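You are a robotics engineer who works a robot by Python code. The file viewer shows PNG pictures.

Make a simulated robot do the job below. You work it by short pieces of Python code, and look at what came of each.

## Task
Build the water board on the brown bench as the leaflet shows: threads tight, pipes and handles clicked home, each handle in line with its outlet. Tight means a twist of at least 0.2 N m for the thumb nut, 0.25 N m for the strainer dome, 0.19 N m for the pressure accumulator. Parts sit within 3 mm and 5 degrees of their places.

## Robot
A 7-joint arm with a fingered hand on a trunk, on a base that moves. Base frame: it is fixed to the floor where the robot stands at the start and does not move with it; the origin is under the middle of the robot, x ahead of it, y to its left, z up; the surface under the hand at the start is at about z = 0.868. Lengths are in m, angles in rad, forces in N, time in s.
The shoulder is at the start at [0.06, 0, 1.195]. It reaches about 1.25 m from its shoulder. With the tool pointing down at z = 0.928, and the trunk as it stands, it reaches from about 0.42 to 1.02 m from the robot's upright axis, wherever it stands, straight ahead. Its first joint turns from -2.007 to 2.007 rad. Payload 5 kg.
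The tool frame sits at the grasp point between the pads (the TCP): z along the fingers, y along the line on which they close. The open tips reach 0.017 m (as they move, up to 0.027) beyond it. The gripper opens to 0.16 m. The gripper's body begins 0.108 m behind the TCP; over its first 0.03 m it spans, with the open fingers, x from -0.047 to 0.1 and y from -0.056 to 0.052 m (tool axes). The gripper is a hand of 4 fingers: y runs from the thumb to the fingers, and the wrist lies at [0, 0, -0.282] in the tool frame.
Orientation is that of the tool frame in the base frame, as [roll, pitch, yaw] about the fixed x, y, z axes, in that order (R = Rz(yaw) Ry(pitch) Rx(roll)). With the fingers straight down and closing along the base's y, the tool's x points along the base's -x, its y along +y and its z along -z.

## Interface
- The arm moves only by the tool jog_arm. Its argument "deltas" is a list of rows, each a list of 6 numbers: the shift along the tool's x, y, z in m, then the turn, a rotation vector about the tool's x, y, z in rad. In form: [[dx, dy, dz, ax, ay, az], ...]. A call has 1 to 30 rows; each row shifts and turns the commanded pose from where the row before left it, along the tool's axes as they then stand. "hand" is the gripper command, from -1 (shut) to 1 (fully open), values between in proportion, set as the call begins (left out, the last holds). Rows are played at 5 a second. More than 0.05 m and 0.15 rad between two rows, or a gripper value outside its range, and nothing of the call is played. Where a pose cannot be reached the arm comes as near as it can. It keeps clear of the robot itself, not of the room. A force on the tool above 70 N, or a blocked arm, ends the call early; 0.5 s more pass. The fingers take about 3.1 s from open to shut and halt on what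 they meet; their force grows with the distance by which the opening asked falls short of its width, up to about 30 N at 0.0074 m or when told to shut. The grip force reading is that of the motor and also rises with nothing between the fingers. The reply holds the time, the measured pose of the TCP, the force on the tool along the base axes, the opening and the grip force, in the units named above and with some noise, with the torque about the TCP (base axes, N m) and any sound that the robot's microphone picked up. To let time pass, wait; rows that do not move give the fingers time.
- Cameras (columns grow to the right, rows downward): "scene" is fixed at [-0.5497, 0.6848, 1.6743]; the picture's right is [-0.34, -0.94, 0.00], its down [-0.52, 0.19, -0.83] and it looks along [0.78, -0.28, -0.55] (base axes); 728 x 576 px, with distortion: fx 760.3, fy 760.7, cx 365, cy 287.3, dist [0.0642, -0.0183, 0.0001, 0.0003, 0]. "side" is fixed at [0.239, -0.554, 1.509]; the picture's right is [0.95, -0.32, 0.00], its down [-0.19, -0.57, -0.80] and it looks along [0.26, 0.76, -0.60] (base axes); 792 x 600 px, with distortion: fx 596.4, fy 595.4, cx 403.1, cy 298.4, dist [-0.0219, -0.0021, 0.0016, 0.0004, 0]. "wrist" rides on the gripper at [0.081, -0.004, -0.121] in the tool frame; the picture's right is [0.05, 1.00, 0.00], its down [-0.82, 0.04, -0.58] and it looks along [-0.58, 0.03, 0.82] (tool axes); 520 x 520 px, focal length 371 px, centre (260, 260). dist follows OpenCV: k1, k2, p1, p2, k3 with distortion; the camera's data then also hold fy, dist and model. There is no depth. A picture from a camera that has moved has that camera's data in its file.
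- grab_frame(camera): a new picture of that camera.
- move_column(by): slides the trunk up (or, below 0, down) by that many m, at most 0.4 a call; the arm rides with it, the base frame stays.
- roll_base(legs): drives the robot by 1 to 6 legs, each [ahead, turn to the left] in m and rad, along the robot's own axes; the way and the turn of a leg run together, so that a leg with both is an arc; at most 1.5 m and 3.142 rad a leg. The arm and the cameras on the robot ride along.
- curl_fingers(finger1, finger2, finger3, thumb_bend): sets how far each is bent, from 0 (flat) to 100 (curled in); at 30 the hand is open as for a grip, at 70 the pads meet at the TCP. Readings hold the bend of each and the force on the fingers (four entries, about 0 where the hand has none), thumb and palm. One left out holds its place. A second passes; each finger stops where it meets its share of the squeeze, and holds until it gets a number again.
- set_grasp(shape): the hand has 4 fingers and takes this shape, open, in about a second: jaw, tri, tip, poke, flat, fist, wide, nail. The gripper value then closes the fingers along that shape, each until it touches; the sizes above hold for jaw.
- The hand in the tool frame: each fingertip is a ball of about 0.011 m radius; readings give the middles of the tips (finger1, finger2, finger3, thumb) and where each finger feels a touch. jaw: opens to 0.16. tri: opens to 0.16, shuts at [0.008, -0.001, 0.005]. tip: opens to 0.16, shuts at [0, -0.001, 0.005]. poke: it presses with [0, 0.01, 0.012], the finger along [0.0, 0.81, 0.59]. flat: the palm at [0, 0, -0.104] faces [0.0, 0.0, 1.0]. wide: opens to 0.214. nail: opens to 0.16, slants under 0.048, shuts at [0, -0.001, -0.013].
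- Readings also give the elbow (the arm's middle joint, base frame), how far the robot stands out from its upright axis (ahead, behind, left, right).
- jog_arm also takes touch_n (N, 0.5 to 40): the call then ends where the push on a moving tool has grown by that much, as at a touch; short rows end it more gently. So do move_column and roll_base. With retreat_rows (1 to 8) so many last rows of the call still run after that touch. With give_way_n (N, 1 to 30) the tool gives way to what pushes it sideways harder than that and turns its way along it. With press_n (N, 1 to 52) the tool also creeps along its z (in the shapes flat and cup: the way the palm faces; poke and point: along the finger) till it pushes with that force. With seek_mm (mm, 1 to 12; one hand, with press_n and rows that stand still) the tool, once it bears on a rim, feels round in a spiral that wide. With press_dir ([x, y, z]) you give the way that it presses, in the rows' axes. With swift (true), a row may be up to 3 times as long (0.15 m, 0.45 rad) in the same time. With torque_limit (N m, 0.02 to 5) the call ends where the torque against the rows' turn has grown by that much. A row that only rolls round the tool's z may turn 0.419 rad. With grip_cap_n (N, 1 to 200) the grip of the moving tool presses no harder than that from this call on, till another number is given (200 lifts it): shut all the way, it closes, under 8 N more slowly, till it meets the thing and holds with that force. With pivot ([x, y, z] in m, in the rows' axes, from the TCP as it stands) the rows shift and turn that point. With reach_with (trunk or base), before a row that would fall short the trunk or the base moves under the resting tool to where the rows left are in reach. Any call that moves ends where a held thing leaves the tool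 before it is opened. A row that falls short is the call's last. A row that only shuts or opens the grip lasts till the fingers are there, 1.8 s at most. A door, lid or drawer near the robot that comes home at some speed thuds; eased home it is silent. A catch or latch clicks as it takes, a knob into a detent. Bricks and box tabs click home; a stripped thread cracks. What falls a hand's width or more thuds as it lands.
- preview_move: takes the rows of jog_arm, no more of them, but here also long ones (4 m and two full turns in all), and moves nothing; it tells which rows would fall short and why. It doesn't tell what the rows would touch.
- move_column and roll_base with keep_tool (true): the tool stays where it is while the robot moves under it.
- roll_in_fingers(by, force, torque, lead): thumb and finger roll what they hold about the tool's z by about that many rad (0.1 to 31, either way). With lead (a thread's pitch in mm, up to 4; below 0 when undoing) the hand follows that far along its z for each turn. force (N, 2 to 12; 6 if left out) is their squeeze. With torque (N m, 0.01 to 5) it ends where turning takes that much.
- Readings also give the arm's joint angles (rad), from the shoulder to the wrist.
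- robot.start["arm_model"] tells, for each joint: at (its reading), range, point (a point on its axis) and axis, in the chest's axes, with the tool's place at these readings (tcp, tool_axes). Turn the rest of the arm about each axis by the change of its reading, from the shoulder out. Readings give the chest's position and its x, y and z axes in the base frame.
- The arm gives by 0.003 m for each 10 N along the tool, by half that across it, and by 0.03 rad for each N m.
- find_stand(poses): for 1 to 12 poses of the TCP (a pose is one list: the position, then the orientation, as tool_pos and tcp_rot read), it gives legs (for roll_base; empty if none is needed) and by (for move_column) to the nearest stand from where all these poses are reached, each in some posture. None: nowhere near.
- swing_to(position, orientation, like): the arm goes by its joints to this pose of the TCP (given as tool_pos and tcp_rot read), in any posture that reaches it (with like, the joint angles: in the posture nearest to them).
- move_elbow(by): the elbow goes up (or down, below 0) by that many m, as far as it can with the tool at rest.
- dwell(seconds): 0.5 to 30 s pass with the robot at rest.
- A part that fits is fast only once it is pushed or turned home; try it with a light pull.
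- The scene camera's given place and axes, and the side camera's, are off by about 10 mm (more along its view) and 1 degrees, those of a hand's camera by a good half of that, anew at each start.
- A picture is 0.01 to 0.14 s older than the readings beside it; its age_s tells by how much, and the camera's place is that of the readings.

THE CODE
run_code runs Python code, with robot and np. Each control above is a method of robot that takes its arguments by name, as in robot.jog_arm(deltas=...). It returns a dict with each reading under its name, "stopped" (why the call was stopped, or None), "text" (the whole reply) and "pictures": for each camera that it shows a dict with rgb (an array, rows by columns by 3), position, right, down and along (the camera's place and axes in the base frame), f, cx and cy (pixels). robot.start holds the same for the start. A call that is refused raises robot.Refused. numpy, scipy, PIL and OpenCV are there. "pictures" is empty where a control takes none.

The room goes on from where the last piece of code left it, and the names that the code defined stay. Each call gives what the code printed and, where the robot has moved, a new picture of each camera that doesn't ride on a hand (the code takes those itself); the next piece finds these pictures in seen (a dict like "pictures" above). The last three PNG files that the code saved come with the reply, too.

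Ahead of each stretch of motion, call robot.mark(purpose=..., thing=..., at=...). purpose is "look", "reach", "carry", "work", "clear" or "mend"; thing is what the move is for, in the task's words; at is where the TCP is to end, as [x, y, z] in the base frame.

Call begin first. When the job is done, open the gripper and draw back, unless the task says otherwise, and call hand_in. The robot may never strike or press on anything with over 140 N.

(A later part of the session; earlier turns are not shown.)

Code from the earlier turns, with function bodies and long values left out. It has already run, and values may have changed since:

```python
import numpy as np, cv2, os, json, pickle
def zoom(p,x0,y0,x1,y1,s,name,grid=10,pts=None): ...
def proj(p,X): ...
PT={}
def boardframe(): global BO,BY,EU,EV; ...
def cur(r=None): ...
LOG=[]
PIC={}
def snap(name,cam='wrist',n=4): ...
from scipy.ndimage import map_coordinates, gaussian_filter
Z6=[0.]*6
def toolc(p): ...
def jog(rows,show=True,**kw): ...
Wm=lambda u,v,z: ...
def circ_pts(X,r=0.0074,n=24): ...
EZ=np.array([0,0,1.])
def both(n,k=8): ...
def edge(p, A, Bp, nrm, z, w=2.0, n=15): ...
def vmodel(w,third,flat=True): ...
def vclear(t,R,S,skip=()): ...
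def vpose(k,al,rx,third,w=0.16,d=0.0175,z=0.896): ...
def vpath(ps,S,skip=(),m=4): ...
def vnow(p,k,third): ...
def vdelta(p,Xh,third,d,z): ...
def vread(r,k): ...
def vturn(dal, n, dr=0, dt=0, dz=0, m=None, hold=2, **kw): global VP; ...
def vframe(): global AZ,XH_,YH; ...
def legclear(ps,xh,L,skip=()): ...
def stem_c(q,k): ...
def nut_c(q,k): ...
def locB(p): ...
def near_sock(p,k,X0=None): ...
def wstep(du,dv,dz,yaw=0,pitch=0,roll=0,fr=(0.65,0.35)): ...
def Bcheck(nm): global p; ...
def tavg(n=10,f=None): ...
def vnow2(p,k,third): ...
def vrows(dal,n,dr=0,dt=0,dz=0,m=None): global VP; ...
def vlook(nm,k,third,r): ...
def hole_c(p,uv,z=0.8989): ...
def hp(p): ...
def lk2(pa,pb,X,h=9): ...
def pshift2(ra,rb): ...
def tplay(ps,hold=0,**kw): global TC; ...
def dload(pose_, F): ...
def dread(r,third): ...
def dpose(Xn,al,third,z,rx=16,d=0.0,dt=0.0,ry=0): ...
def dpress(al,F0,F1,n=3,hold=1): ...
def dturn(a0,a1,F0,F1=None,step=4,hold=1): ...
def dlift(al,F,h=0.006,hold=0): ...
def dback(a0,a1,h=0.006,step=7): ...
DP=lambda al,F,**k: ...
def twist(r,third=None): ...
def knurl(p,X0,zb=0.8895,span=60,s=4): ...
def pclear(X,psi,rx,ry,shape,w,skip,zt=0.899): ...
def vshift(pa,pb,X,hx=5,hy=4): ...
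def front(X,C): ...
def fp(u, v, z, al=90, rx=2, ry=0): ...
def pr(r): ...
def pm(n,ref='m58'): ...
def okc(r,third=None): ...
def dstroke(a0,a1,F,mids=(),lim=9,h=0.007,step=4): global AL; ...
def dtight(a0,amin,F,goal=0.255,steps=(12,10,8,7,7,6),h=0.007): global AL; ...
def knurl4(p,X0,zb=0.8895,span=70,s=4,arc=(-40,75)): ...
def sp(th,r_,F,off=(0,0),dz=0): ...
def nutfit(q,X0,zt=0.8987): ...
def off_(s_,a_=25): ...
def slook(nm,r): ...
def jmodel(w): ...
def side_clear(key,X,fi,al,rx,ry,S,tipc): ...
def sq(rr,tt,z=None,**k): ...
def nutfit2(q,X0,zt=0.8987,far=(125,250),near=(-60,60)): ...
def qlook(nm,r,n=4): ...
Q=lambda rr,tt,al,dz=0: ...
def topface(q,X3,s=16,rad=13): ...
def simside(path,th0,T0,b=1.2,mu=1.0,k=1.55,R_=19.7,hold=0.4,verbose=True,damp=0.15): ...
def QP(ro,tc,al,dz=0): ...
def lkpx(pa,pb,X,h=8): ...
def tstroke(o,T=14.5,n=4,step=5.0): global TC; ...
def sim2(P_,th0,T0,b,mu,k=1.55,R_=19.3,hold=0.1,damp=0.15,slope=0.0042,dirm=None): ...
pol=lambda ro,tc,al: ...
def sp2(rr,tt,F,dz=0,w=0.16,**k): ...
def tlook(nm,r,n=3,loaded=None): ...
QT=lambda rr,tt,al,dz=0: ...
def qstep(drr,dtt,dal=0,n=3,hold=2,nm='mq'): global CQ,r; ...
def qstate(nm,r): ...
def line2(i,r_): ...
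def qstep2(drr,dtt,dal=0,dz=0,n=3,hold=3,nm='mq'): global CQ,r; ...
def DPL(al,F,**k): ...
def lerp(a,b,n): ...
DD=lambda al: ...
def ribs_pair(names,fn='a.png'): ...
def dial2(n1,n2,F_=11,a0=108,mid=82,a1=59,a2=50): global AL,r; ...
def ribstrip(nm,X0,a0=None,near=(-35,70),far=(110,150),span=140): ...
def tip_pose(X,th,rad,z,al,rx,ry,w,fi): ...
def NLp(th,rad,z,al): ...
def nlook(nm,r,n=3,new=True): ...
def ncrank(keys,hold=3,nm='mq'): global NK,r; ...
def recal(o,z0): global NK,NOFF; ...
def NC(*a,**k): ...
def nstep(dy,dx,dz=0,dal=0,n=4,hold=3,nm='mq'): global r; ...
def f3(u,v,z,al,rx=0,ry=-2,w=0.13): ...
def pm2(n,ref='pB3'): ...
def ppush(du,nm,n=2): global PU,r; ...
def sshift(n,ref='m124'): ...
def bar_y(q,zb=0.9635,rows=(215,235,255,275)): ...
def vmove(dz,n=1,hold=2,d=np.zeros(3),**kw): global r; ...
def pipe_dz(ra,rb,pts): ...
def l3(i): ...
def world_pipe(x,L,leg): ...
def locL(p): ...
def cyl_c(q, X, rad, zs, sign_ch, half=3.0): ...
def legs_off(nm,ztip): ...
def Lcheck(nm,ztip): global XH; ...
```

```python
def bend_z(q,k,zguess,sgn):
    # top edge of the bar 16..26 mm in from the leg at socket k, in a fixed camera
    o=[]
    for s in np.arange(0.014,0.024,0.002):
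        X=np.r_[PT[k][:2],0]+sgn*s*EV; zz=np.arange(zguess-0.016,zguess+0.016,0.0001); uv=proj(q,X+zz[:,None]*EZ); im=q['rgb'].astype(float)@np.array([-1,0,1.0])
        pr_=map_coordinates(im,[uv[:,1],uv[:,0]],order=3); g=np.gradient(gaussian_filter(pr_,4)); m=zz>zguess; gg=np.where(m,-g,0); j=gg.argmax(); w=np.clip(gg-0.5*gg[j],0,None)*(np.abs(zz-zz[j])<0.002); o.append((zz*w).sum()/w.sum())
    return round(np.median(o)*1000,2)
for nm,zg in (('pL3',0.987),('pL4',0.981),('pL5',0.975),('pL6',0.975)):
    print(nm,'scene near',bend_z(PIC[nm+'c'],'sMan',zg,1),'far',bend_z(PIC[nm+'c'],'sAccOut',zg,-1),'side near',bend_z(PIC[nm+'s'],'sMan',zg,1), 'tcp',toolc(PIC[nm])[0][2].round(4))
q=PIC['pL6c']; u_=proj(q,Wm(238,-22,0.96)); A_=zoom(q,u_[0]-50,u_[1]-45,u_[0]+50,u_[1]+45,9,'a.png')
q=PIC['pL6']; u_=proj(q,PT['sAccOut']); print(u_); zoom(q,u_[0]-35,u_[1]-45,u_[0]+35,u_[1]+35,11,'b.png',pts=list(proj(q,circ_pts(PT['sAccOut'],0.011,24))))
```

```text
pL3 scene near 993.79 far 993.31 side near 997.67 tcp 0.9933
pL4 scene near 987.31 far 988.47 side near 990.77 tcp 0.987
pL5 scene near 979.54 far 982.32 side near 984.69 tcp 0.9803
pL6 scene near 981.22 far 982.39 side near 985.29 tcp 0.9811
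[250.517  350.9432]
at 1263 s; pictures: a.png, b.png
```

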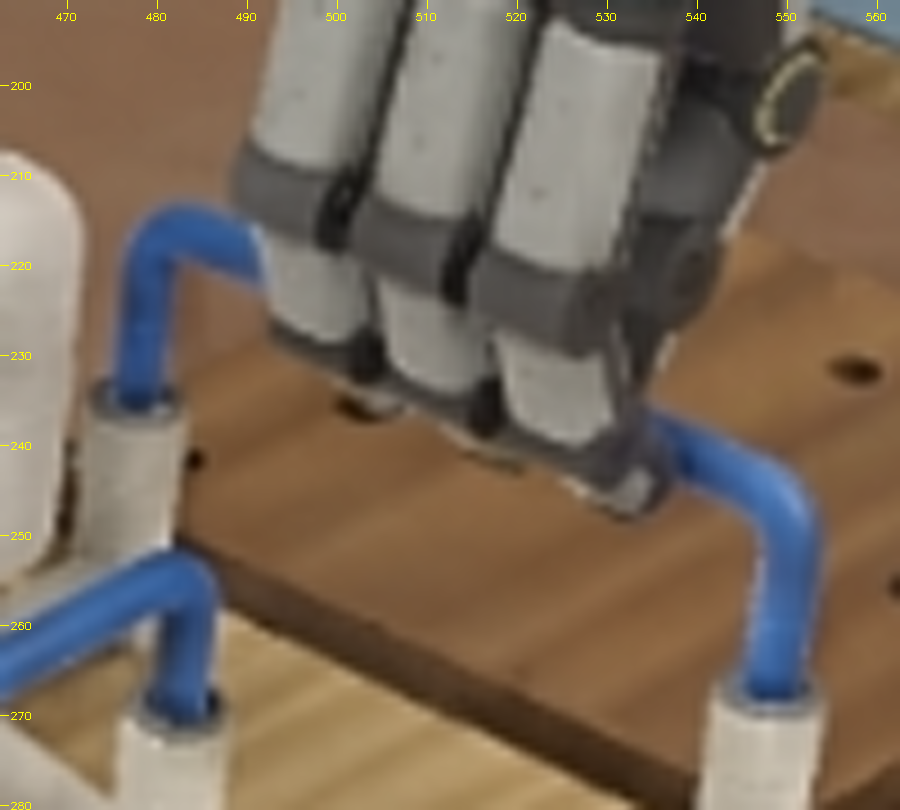

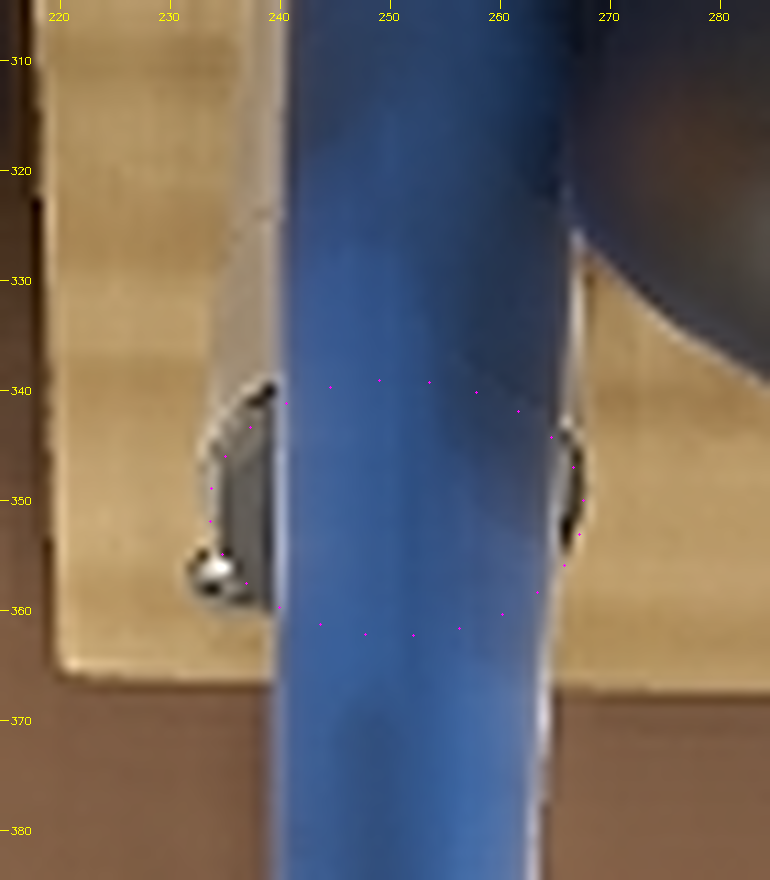

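```python
r=jog(wstep(0,0,-14.5,fr=[0.07,0.08,0.1,0.1,0.12,0.12,0.11,0.1,0.1,0.1])+[Z6],show=False,touch_n=5); print(l3(len(LOG)-1))
snap('pL7',n=6); both('pL7',8); x3=Lcheck('pL7',0.93); zg=toolc(PIC['pL7'])[0][2]-0.006
print('scene near',bend_z(PIC['pL7c'],'sMan',zg,1),'far',bend_z(PIC['pL7c'],'sAccOut',zg,-1),'side near',bend_z(PIC['pL7s'],'sMan',zg,1))
```

```text
545 t1265.1 (236.8,-44.0,974.7) w6.4 F(0.0,-1.2,-0.7) mz None ff[5.1, 5.6, 4.9, 0.0] tz[7, 7, 6, 6] [] stopped in row 7: the force on
sMan outer [ 237.94 -108.05  929.04] chamfer [ 238.19 -108.3   929.04] PT [ 237.61 -106.67  929.04] 0.06 0.04
extra [ 0.3  1.   0.4  0.1  0.3 -1.9] res [-0.3 -0.2 -0.1 -0.6  0.3  0.9]
held [-20.   -1.7   7.    1.1 -58.   -9.4] 0.0915733687821621
near err [-0.6  0.3 14.4] far err [-0.3 -0.2  5.7] leg axis [ 0.049  0.016 -0.999]
uv err (socket - tip) [-0.49 -0.41  0.05 -0.34]
rot [ 0.005 -0.019 -0.003] L 169.6 near tip [ 238.2 -107.2  919. ] far tip [237.7  62.4 922.3] [(237, 0.17), (46, 0.39), (64, 0.48)]
s sMan dir [0.74 0.67] socket 0.04 (r 11.4) leg low -0.11 (r 5.9) high 0.22 => tip off -0.27
c sMan dir [ 0.51 -0.86] socket 0.93 (r 11.6) leg low 1.43 (r 6.1) high 1.06 => tip off 0.64
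c sAccOut dir [ 0.6 -0.8] socket 0.27 (r 11.8) leg low 0.14 (r 5.9) high 0.85 => tip off -0.39
scene near 975.18 far 977.13 side near 977.82
at 1265 s; pictures: scene, side, a.png, b.png
```

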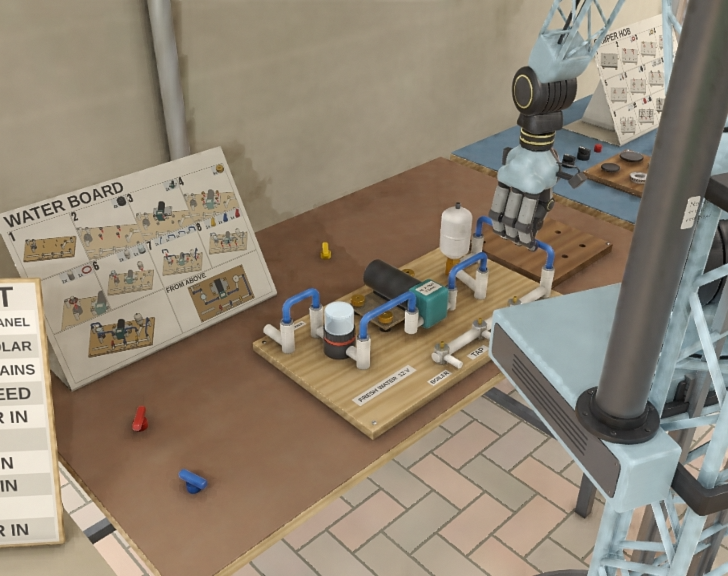

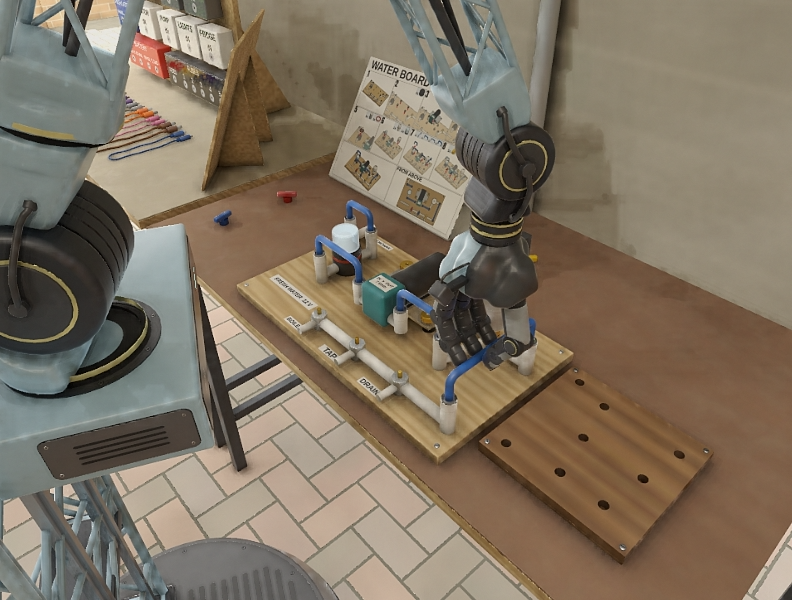

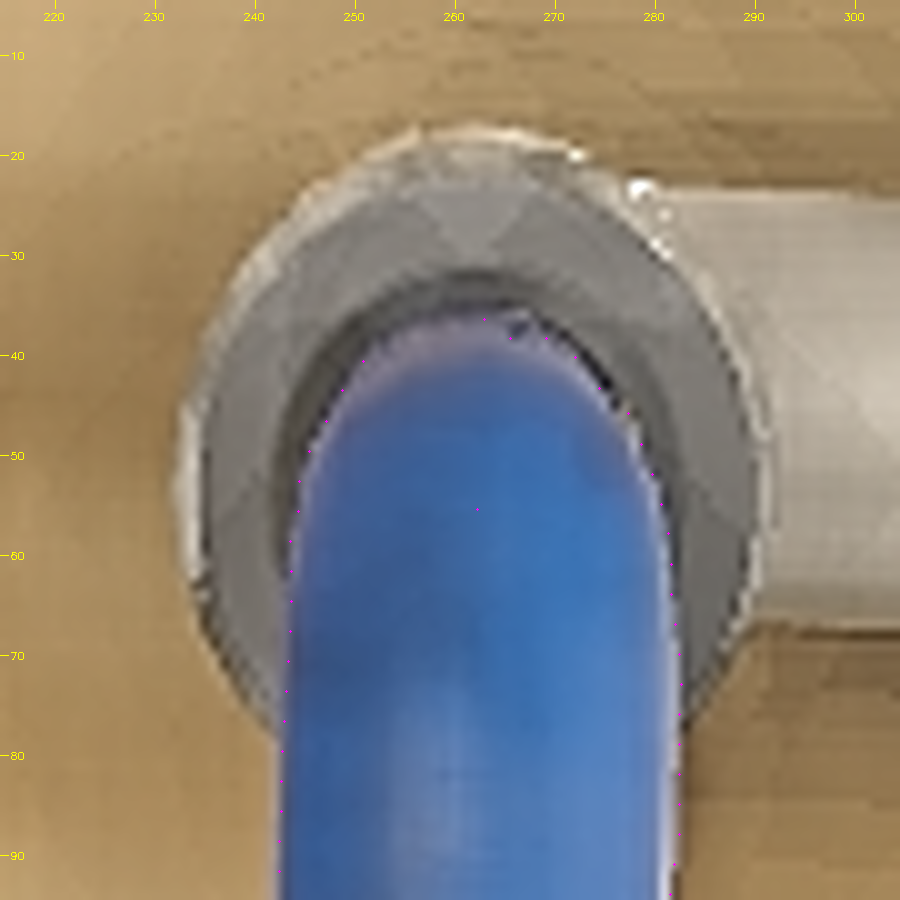

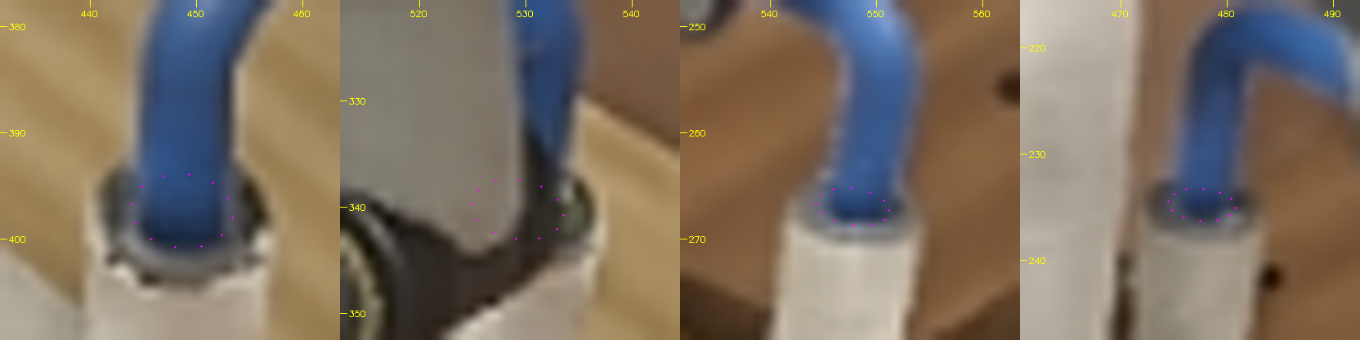

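```python
r=jog(wstep(-0.2,0.9,-5.5,roll=-0.016,fr=[0.2,0.2,0.2,0.2,0.2])+[Z6]*2,show=False,touch_n=12); print(l3(len(LOG)-1))
snap('pL8',n=4); both('pL8',8); zg=toolc(PIC['pL8'])[0][2]-0.006
print('scene near',bend_z(PIC['pL8c'],'sMan',zg,1),'far',bend_z(PIC['pL8c'],'sAccOut',zg,-1),'side near',bend_z(PIC['pL8s'],'sMan',zg,1)); x3=Lcheck('pL8',0.93)
```

```text
546 t1266.7 (235.8,-44.5,972.1) w6.9 F(0.1,-5.5,10.4) mz 10.48 ff[5.4, 5.9, 5.7, 0.0] tz[8, 6, 5, 5] [] 
scene near 973.41 far 976.64 side near 976.84
sMan outer [ 238.43 -105.41  929.04] chamfer [ 238.5  -106.39  929.04] PT [ 237.61 -106.67  929.04] 0.24 0.12
extra [ 0.6  0.9 -1.  -2.8  0.7  1.8] res [ 0.1  1.   0.3  0.9 -0.2 -6. ]
held [-19.8  -1.8   6.3  -2.  -76.9  -8.2] 0.10607896475112698
near err [-0.2  0.4 16.4] far err [0.1 0.3 5.6] leg axis [ 0.058  0.025 -0.998]
uv err (socket - tip) [-0.48  0.03 -0.18  0.22]
rot [-0.    -0.028 -0.002] L 169.6 near tip [ 238.  -107.3  917.3] far tip [237.9  62.2 922.1] [(244, 0.16), (42, 0.64), (62, 0.44)]
s sMan dir [0.74 0.67] socket 0.05 (r 11.5) leg low -0.29 (r 5.8) high 0.01 => tip off -0.46
c sMan dir [ 0.51 -0.86] socket 0.94 (r 11.6) leg low 1.35 (r 6.2) high 0.90 => tip off 0.58
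c sAccOut dir [ 0.6 -0.8] socket 0.20 (r 11.9) leg low 0.29 (r 5.9) high 0.95 => tip off -0.16
at 1267 s; pictures: scene, side, a.png, b.png
```

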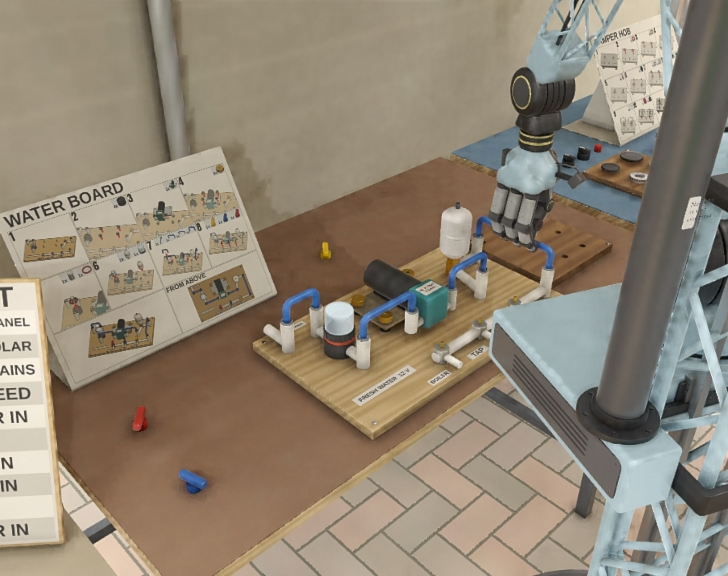

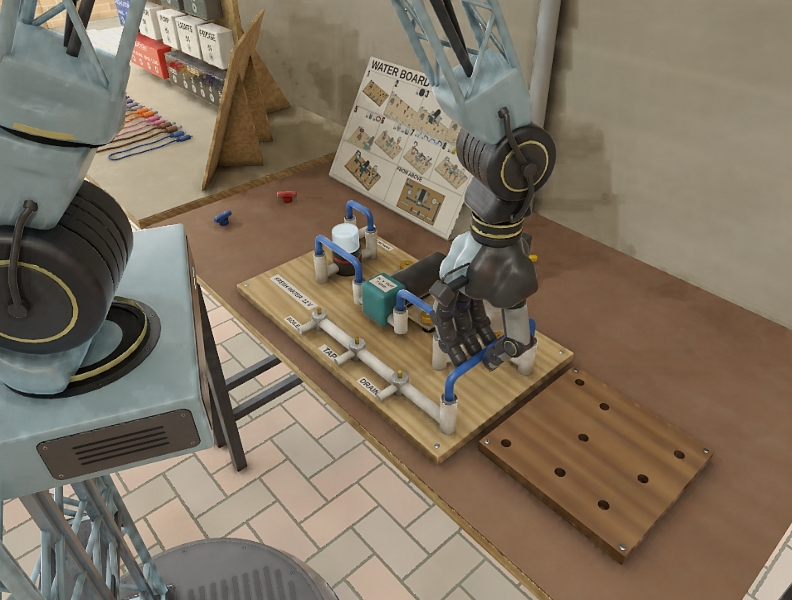

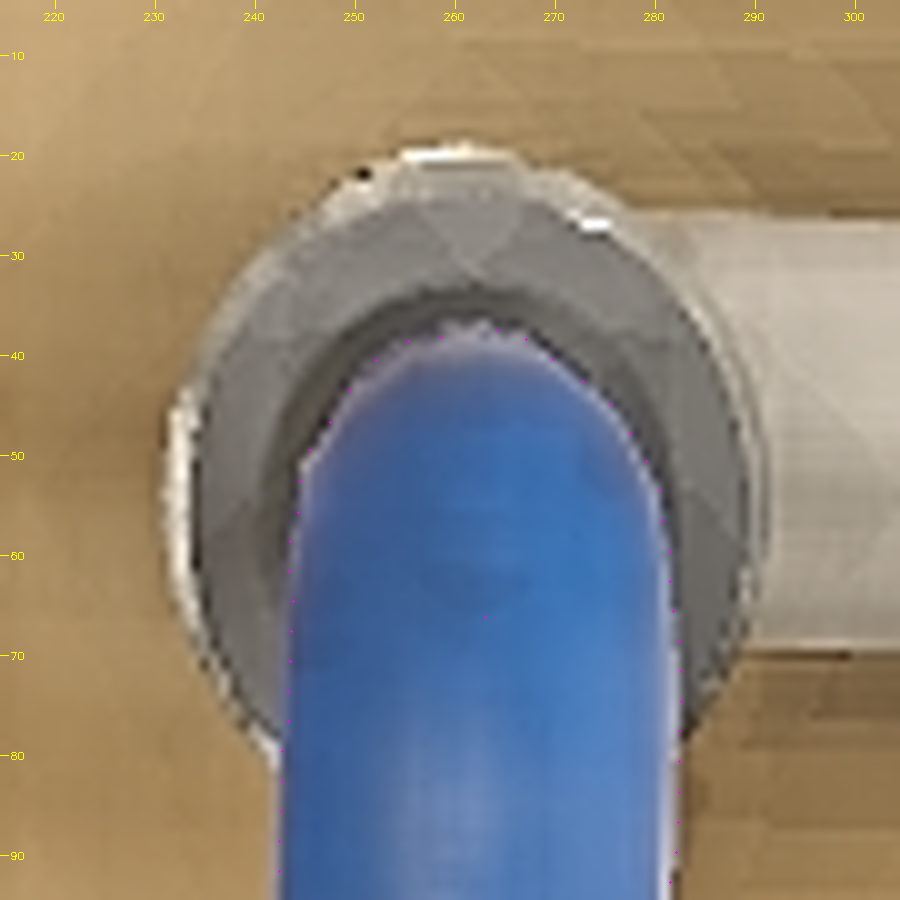

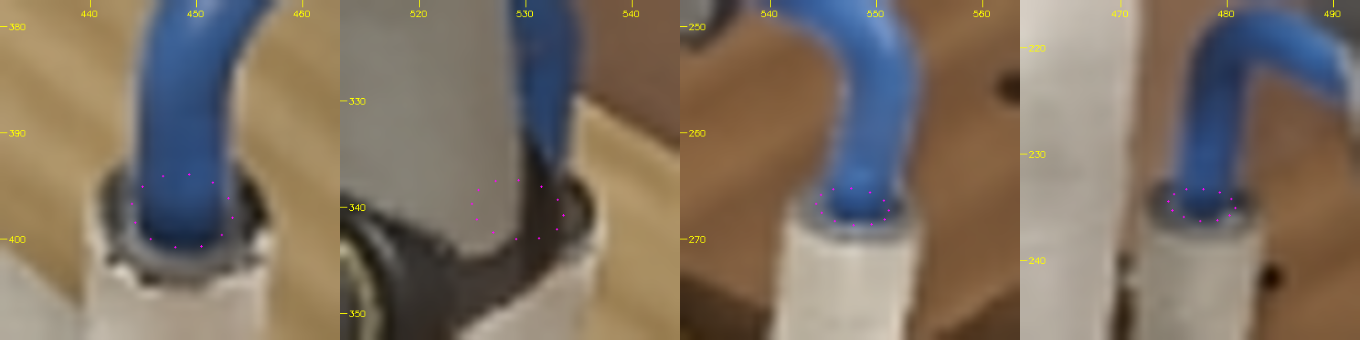

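```python
robot.mark(purpose='mend',thing='long pipe (accumulator to manifold)',at=[float(x) for x in cur()[0]+EZ*0.003])
r=jog(wstep(0,-1.8,3.2,fr=[0.5,0.5])+wstep(0,1.2,2.6,roll=-0.022,fr=[0.35,0.35,0.3])+[Z6]*3,show=False); print(l3(len(LOG)-1))
def Lstate(nm):
    snap(nm,n=6); both(nm,10); zg=toolc(PIC[nm])[0][2]-0.006
    print('scene near',bend_z(PIC[nm+'c'],'sMan',zg,1),'far',bend_z(PIC[nm+'c'],'sAccOut',zg,-1),'side near',bend_z(PIC[nm+'s'],'sMan',zg,1),'T',LOG[-1]['ft_torque']); return Lcheck(nm,0.93)
x3=Lstate('pL9')
```

```text
547 t1268.4 (235.9,-44.3,974.2) w6.8 F(1.2,-3.1,-0.7) mz -0.73 ff[4.5, 5.3, 5.0, 0.0] tz[7, 8, 5, 6] [] 
scene near 974.12 far 976.55 side near 978.1 T [0.06, -0.09, -0.02]
sMan outer [ 237.6  -107.52  929.04] chamfer [ 237.92 -107.72  929.04] PT [ 237.61 -106.67  929.04] 0.04 0.08
extra [ 0.   0.5  0.3  0.3 -0.5 -2.6] res [-0.5 -0.1 -0.2 -0.7  0.5  0.8]
held [-20.1  -1.9   6.6   6.  -88.8  -7.6] 0.11271287351523329
near err [-0.5 -0.1 14.5] far err [-0.3 -0.4  6.1] leg axis [ 0.049  0.011 -0.999]
uv err (socket - tip) [-0.14 -0.53  0.22 -0.46]
rot [ 0.011 -0.023 -0.002] L 169.6 near tip [ 237.9 -107.1  918.3] far tip [237.7  62.5 922.3] [(241, 0.16), (44, 0.51), (64, 0.51)]
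s sMan dir [0.74 0.67] socket 0.04 (r 11.5) leg low -0.38 (r 5.9) high -0.24 => tip off -0.47
c sMan dir [ 0.51 -0.86] socket 0.93 (r 11.6) leg low 1.15 (r 6.1) high 0.50 => tip off 0.46
c sAccOut dir [ 0.6 -0.8] socket 0.27 (r 11.8) leg low 0.05 (r 5.7) high 0.64 => tip off -0.45
at 1268 s; pictures: scene, side, a.png, b.png
```

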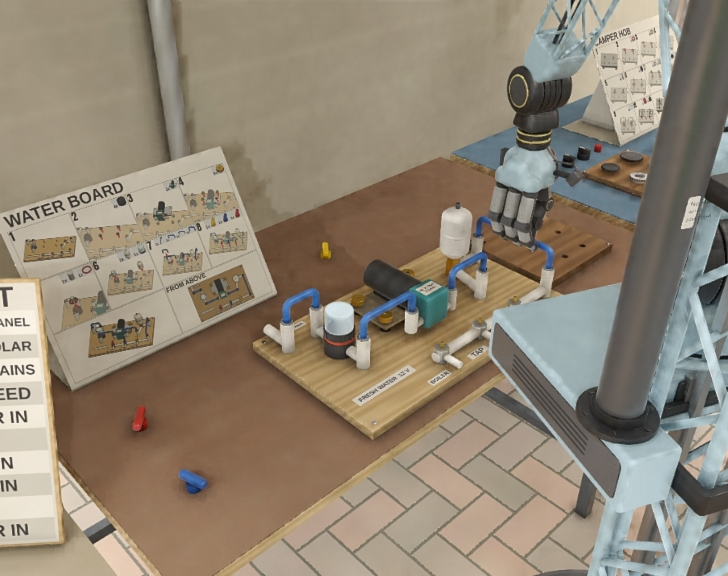

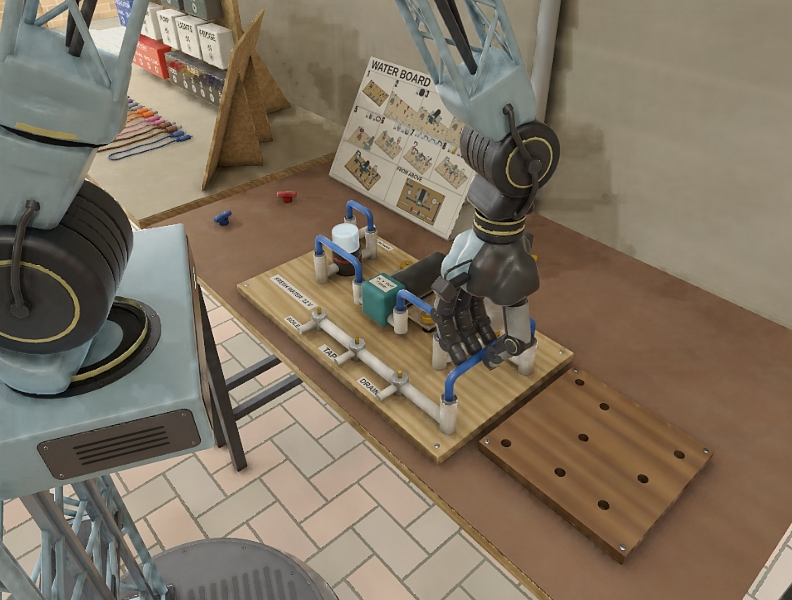

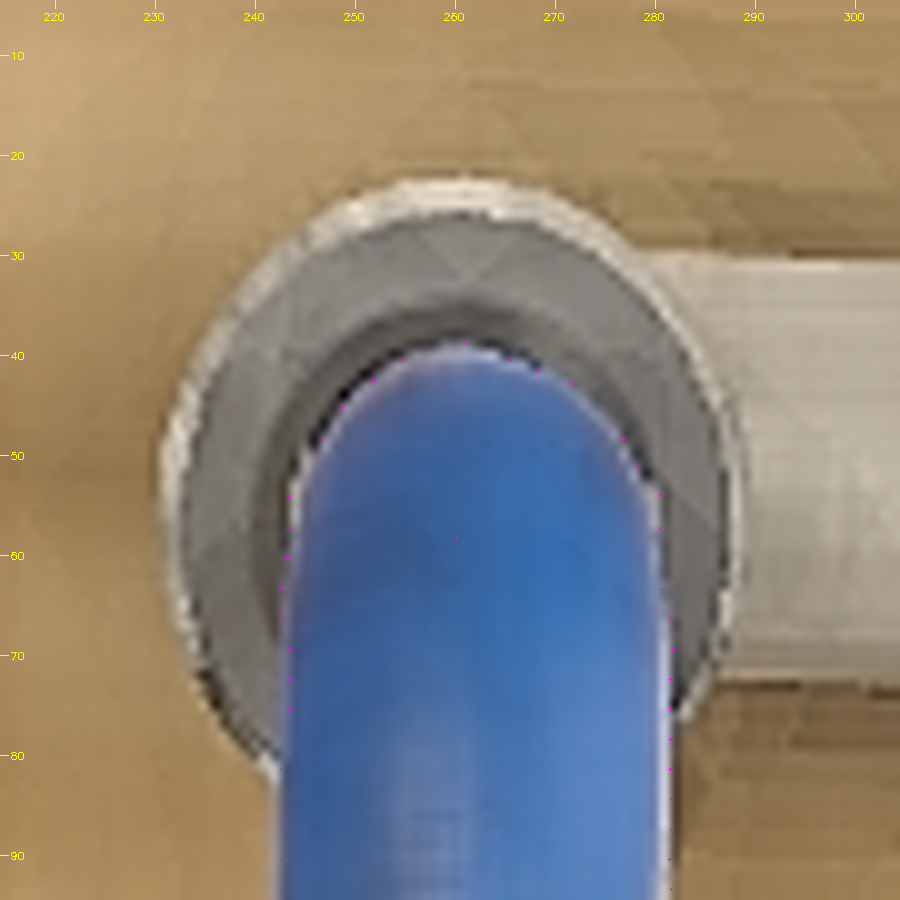

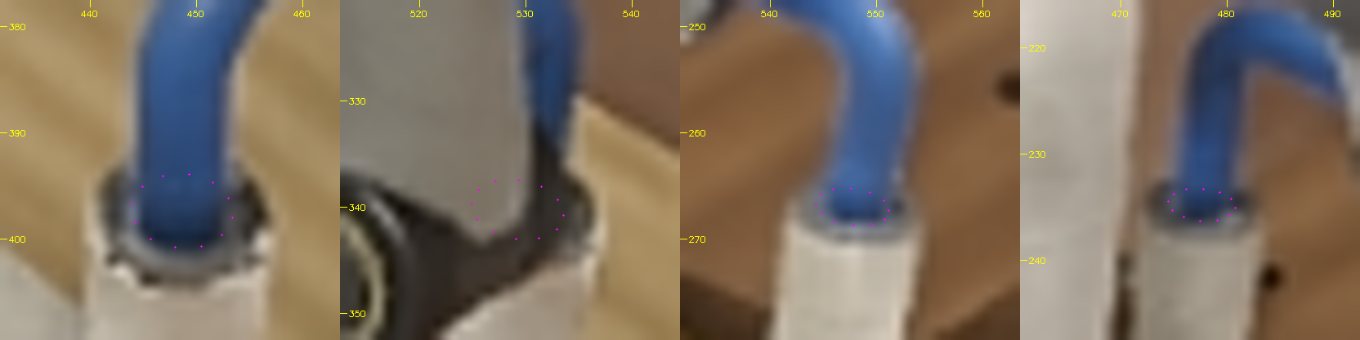

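```python
r=jog(wstep(0.3,0.6,2.6,fr=[0.35,0.35,0.3])+[Z6]*3,show=False); print(l3(len(LOG)-1)); x3=Lstate('pL10')
```

```text
548 t1269.7 (235.0,-44.2,977.4) w6.8 F(-0.2,-2.5,-1.5) mz -0.56 ff[5.7, 5.3, 4.7, 0.0] tz[7, 7, 5, 6] [] 
scene near 977.26 far 977.26 side near 980.54 T [0.06, 0.0, -0.02]
sMan outer [ 237.09 -108.1   929.04] chamfer [ 236.91 -107.49  929.04] PT [ 237.61 -106.67  929.04] 0.17 0.13
extra [-0.5  0.3  0.3  0.8 -1.6 -2. ] res [-0.7 -0.3 -0.2 -0.6  0.6  0.9]
held [-19.8  -1.9   7.1   3.4 -79.4  -7.5] 0.11910269944834673
near err [-0.5 -0.  12.1] far err [-0.5 -0.3  5.8] leg axis [ 0.037  0.009 -0.999]
uv err (socket - tip) [-0.19 -0.51  0.05 -0.54]
rot [ 0.006 -0.001 -0.001] L 169.6 near tip [ 237.8 -107.1  921.8] far tip [237.8  62.5 922. ] [(246, 0.19), (44, 0.61), (64, 0.49)]
s sMan dir [0.74 0.67] socket 0.04 (r 11.5) leg low -0.08 (r 5.9) high -0.11 => tip off -0.12
c sMan dir [ 0.51 -0.86] socket 0.92 (r 11.6) leg low 0.70 (r 6.1) high 0.51 => tip off -0.15
c sAccOut dir [ 0.6 -0.8] socket 0.27 (r 11.8) leg low -0.10 (r 5.6) high -0.21 => tip off -0.34
at 1270 s; pictures: scene, side, a.png, b.png
```

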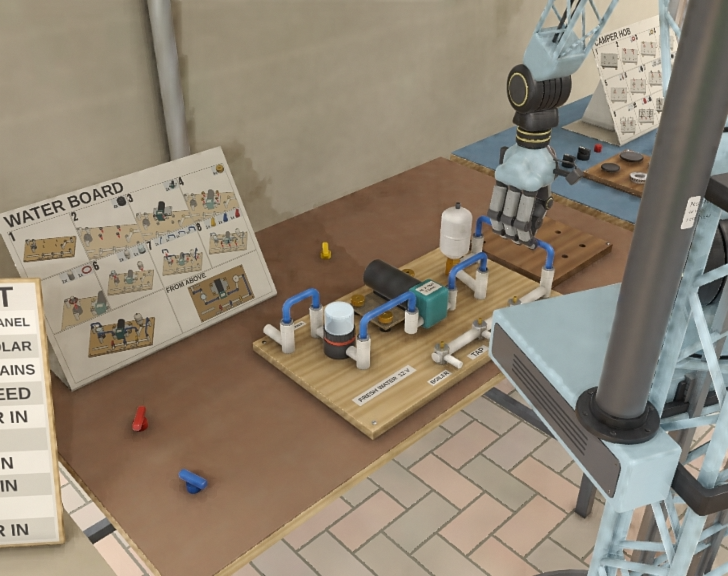

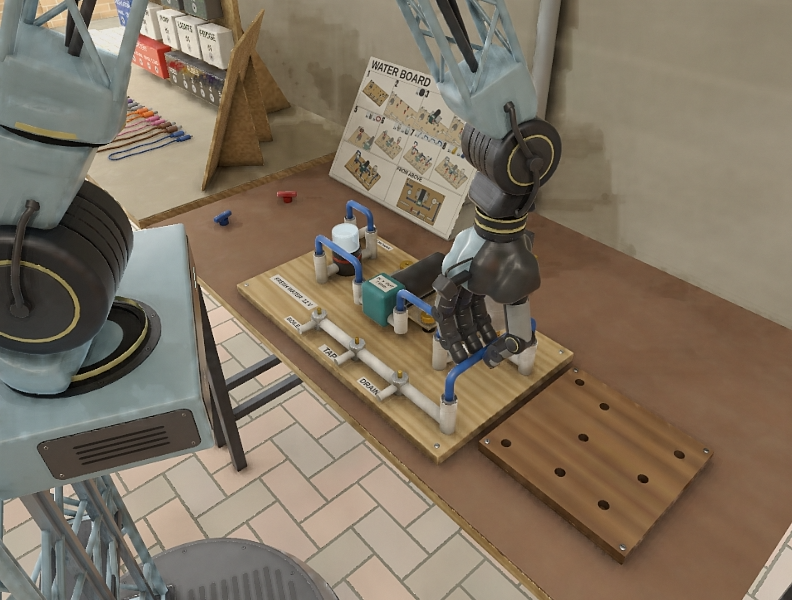

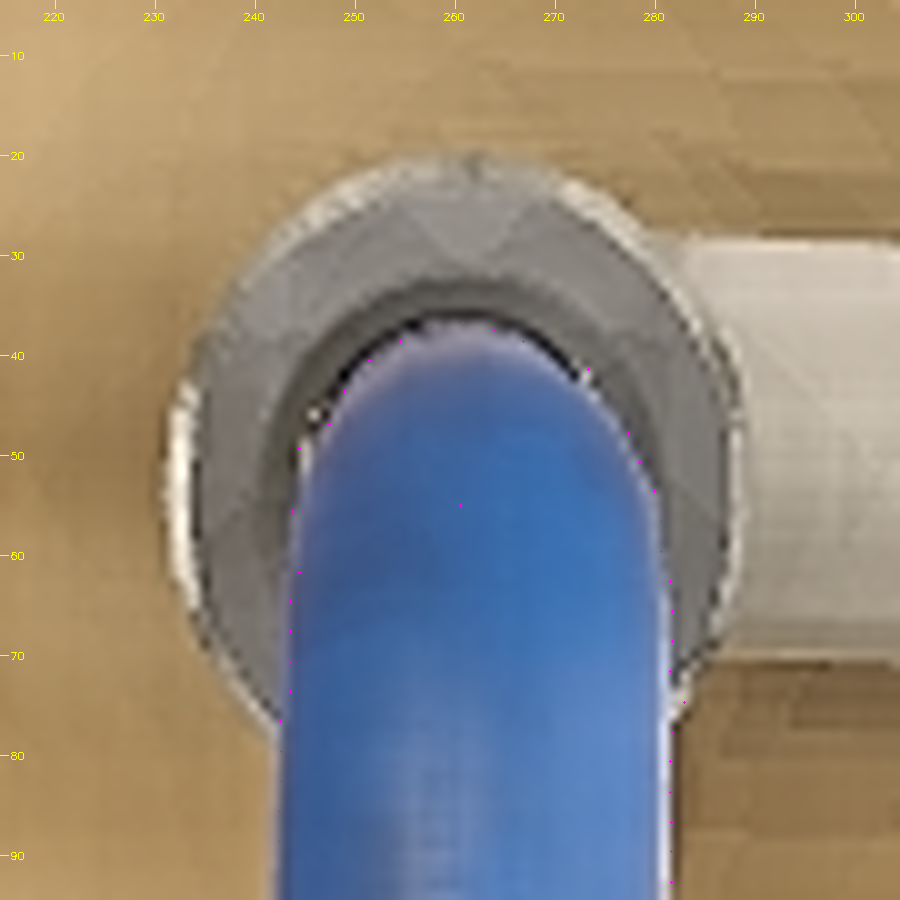

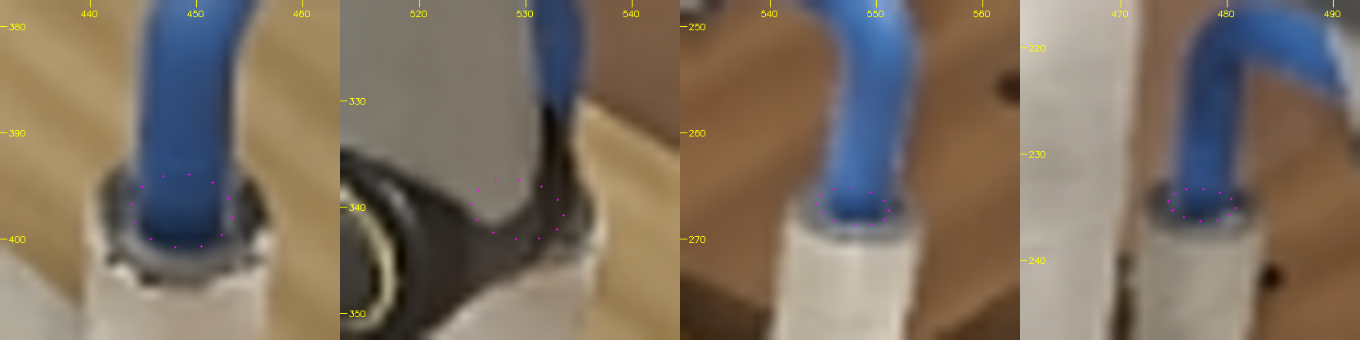

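```python
r=jog(wstep(0.7,-0.7,0.2,yaw=-0.011,fr=[0.5,0.5])+[Z6]*3,show=False); print(l3(len(LOG)-1)); x3=Lstate('pL11')
```

```text
549 t1270.8 (238.8,-43.4,977.5) w5.9 F(-0.5,1.0,-0.7) mz -1.72 ff[4.0, 5.4, 4.3, 0.0] tz[7, 6, 6, 6] [] 
scene near 978.56 far 977.77 side near 979.08 T [0.05, -0.04, 0.02]
sMan outer [ 237.86 -108.1   929.04] chamfer [ 237.75 -108.41  929.04] PT [ 237.61 -106.67  929.04] 0.07 0.11
extra [ 0.2  0.7  1.   0.2 -0.6 -1.6] res [-0.4 -0.3 -0.2 -0.6  0.6  1. ]
held [-20.   -1.8   7.7 -19.3 -84.1 -16.7] 0.10594125380951683
near err [-0.5 -0.5 11.7] far err [-0.4 -0.7  5.2] leg axis [ 0.027  0.035 -0.999]
uv err (socket - tip) [ 0.24 -0.62  0.47 -0.64]
rot [-0.01   0.001 -0.001] L 169.6 near tip [ 237.9 -107.1  922.5] far tip [237.9  62.5 922.2] [(244, 0.18), (42, 0.51), (64, 0.46)]
s sMan dir [0.74 0.67] socket 0.06 (r 11.4) leg low 0.14 (r 5.8) high 0.40 => tip off -0.02
c sMan dir [ 0.51 -0.86] socket 0.93 (r 11.6) leg low 0.94 (r 6.0) high 0.80 => tip off 0.06
c sAccOut dir [ 0.6 -0.8] socket 0.26 (r 11.8) leg low 0.14 (r 5.7) high 0.34 => tip off -0.20
at 1271 s; pictures: scene, side, a.png, b.png
```

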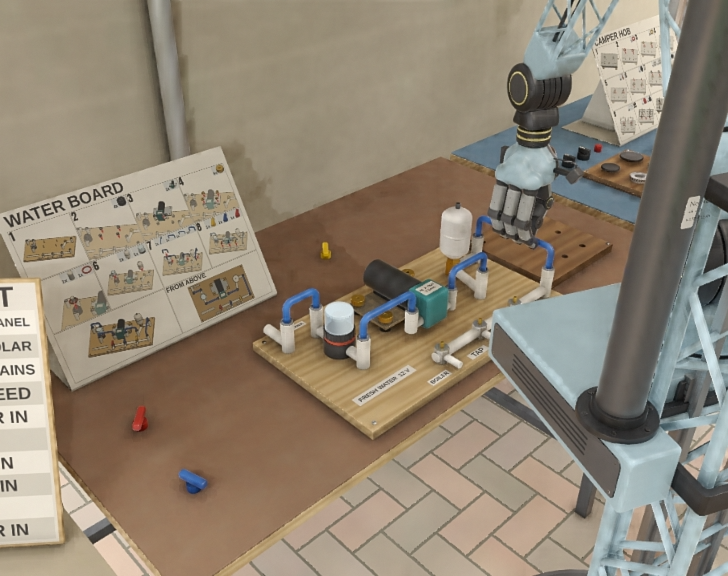

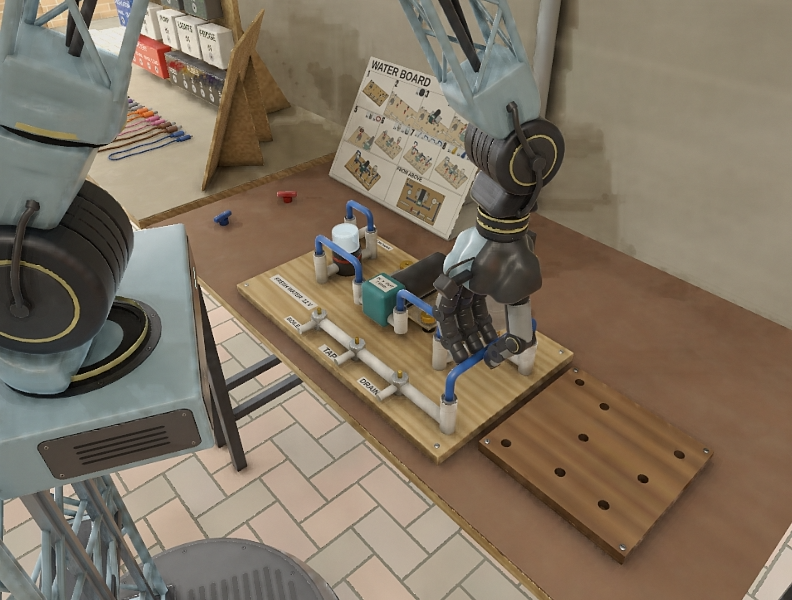

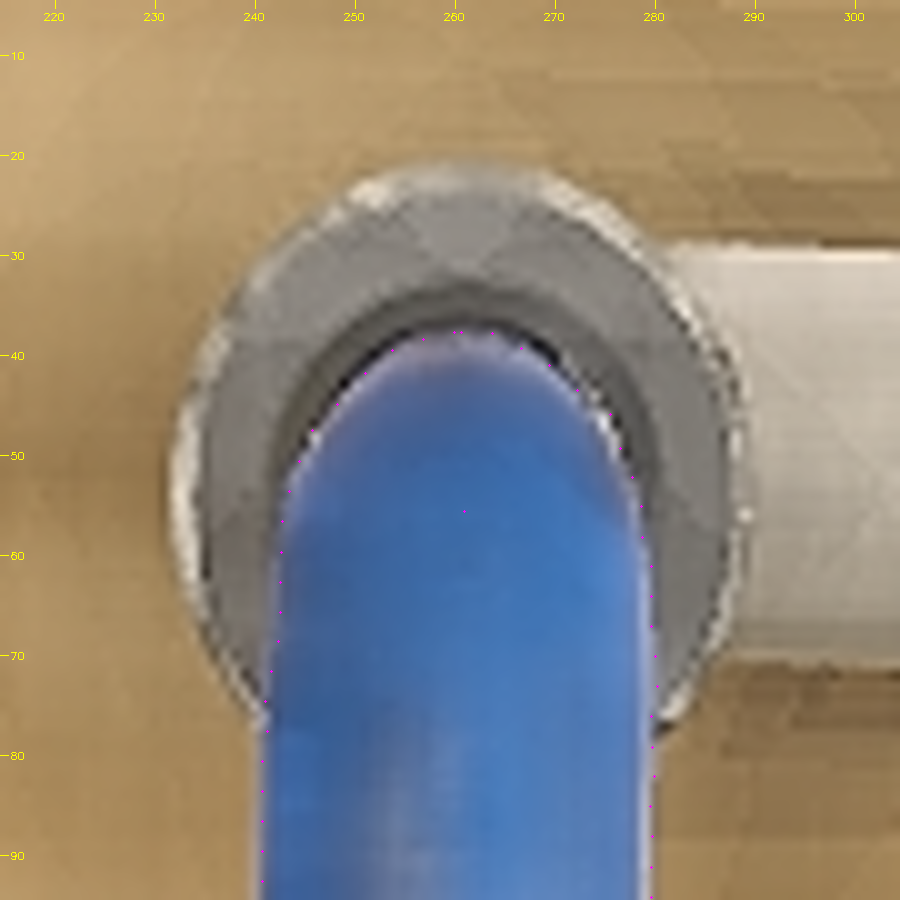

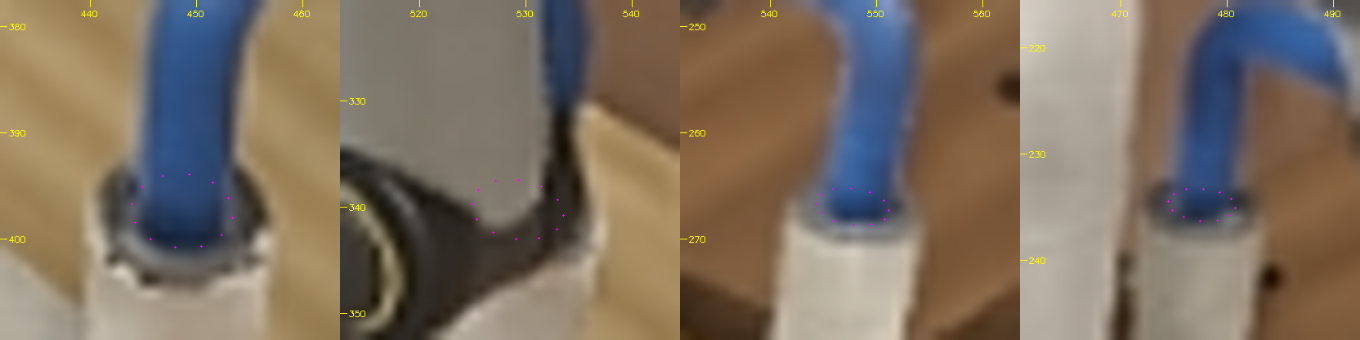

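```python
r=jog(wstep(0.6,0.2,-0.8,yaw=-0.022,fr=[0.25]*4)+[Z6]*3,show=False); print(l3(len(LOG)-1)); x3=Lstate('pL12')
```

```text
550 t1272.3 (239.4,-43.3,977.5) w5.8 F(-0.3,-0.3,0.3) mz 0.09 ff[3.7, 5.4, 5.4, 0.0] tz[7, 7, 6, 6] [] 
scene near 978.85 far 978.37 side near 978.69 T [0.03, -0.07, 0.08]
sMan outer [ 238.75 -107.79  929.04] chamfer [ 238.03 -107.22  929.04] PT [ 237.61 -106.67  929.04] 0.17 0.12
extra [-0.   0.6 -0.5  1.6  1.2 -0.8] res [-0.1 -0.7  0.3 -0.6 -0.2  2.9]
held [-20.   -1.4   7.9 -47.  -79.1 -43.2] 0.09242385667657896
near err [-0.5 -0.7 11.6] far err [-0.2 -1.4  5.5] leg axis [ 0.014  0.058 -0.998]
uv err (socket - tip) [ 0.44 -0.7   1.16 -0.73]
rot [-0.029  0.003 -0.003] L 169.6 near tip [ 238.  -107.1  922.6] far tip [237.6  62.5 922.1] [(242, 0.16), (42, 0.61), (64, 0.45)]
s sMan dir [0.74 0.67] socket 0.05 (r 11.5) leg low 0.49 (r 5.6) high 0.76 => tip off 0.33
c sMan dir [ 0.51 -0.86] socket 0.93 (r 11.6) leg low 1.00 (r 6.1) high 1.04 => tip off 0.05
c sAccOut dir [ 0.6 -0.8] socket 0.26 (r 11.8) leg low 0.24 (r 5.8) high 0.45 => tip off -0.09
at 1272 s; pictures: scene, side, a.png, b.png
```

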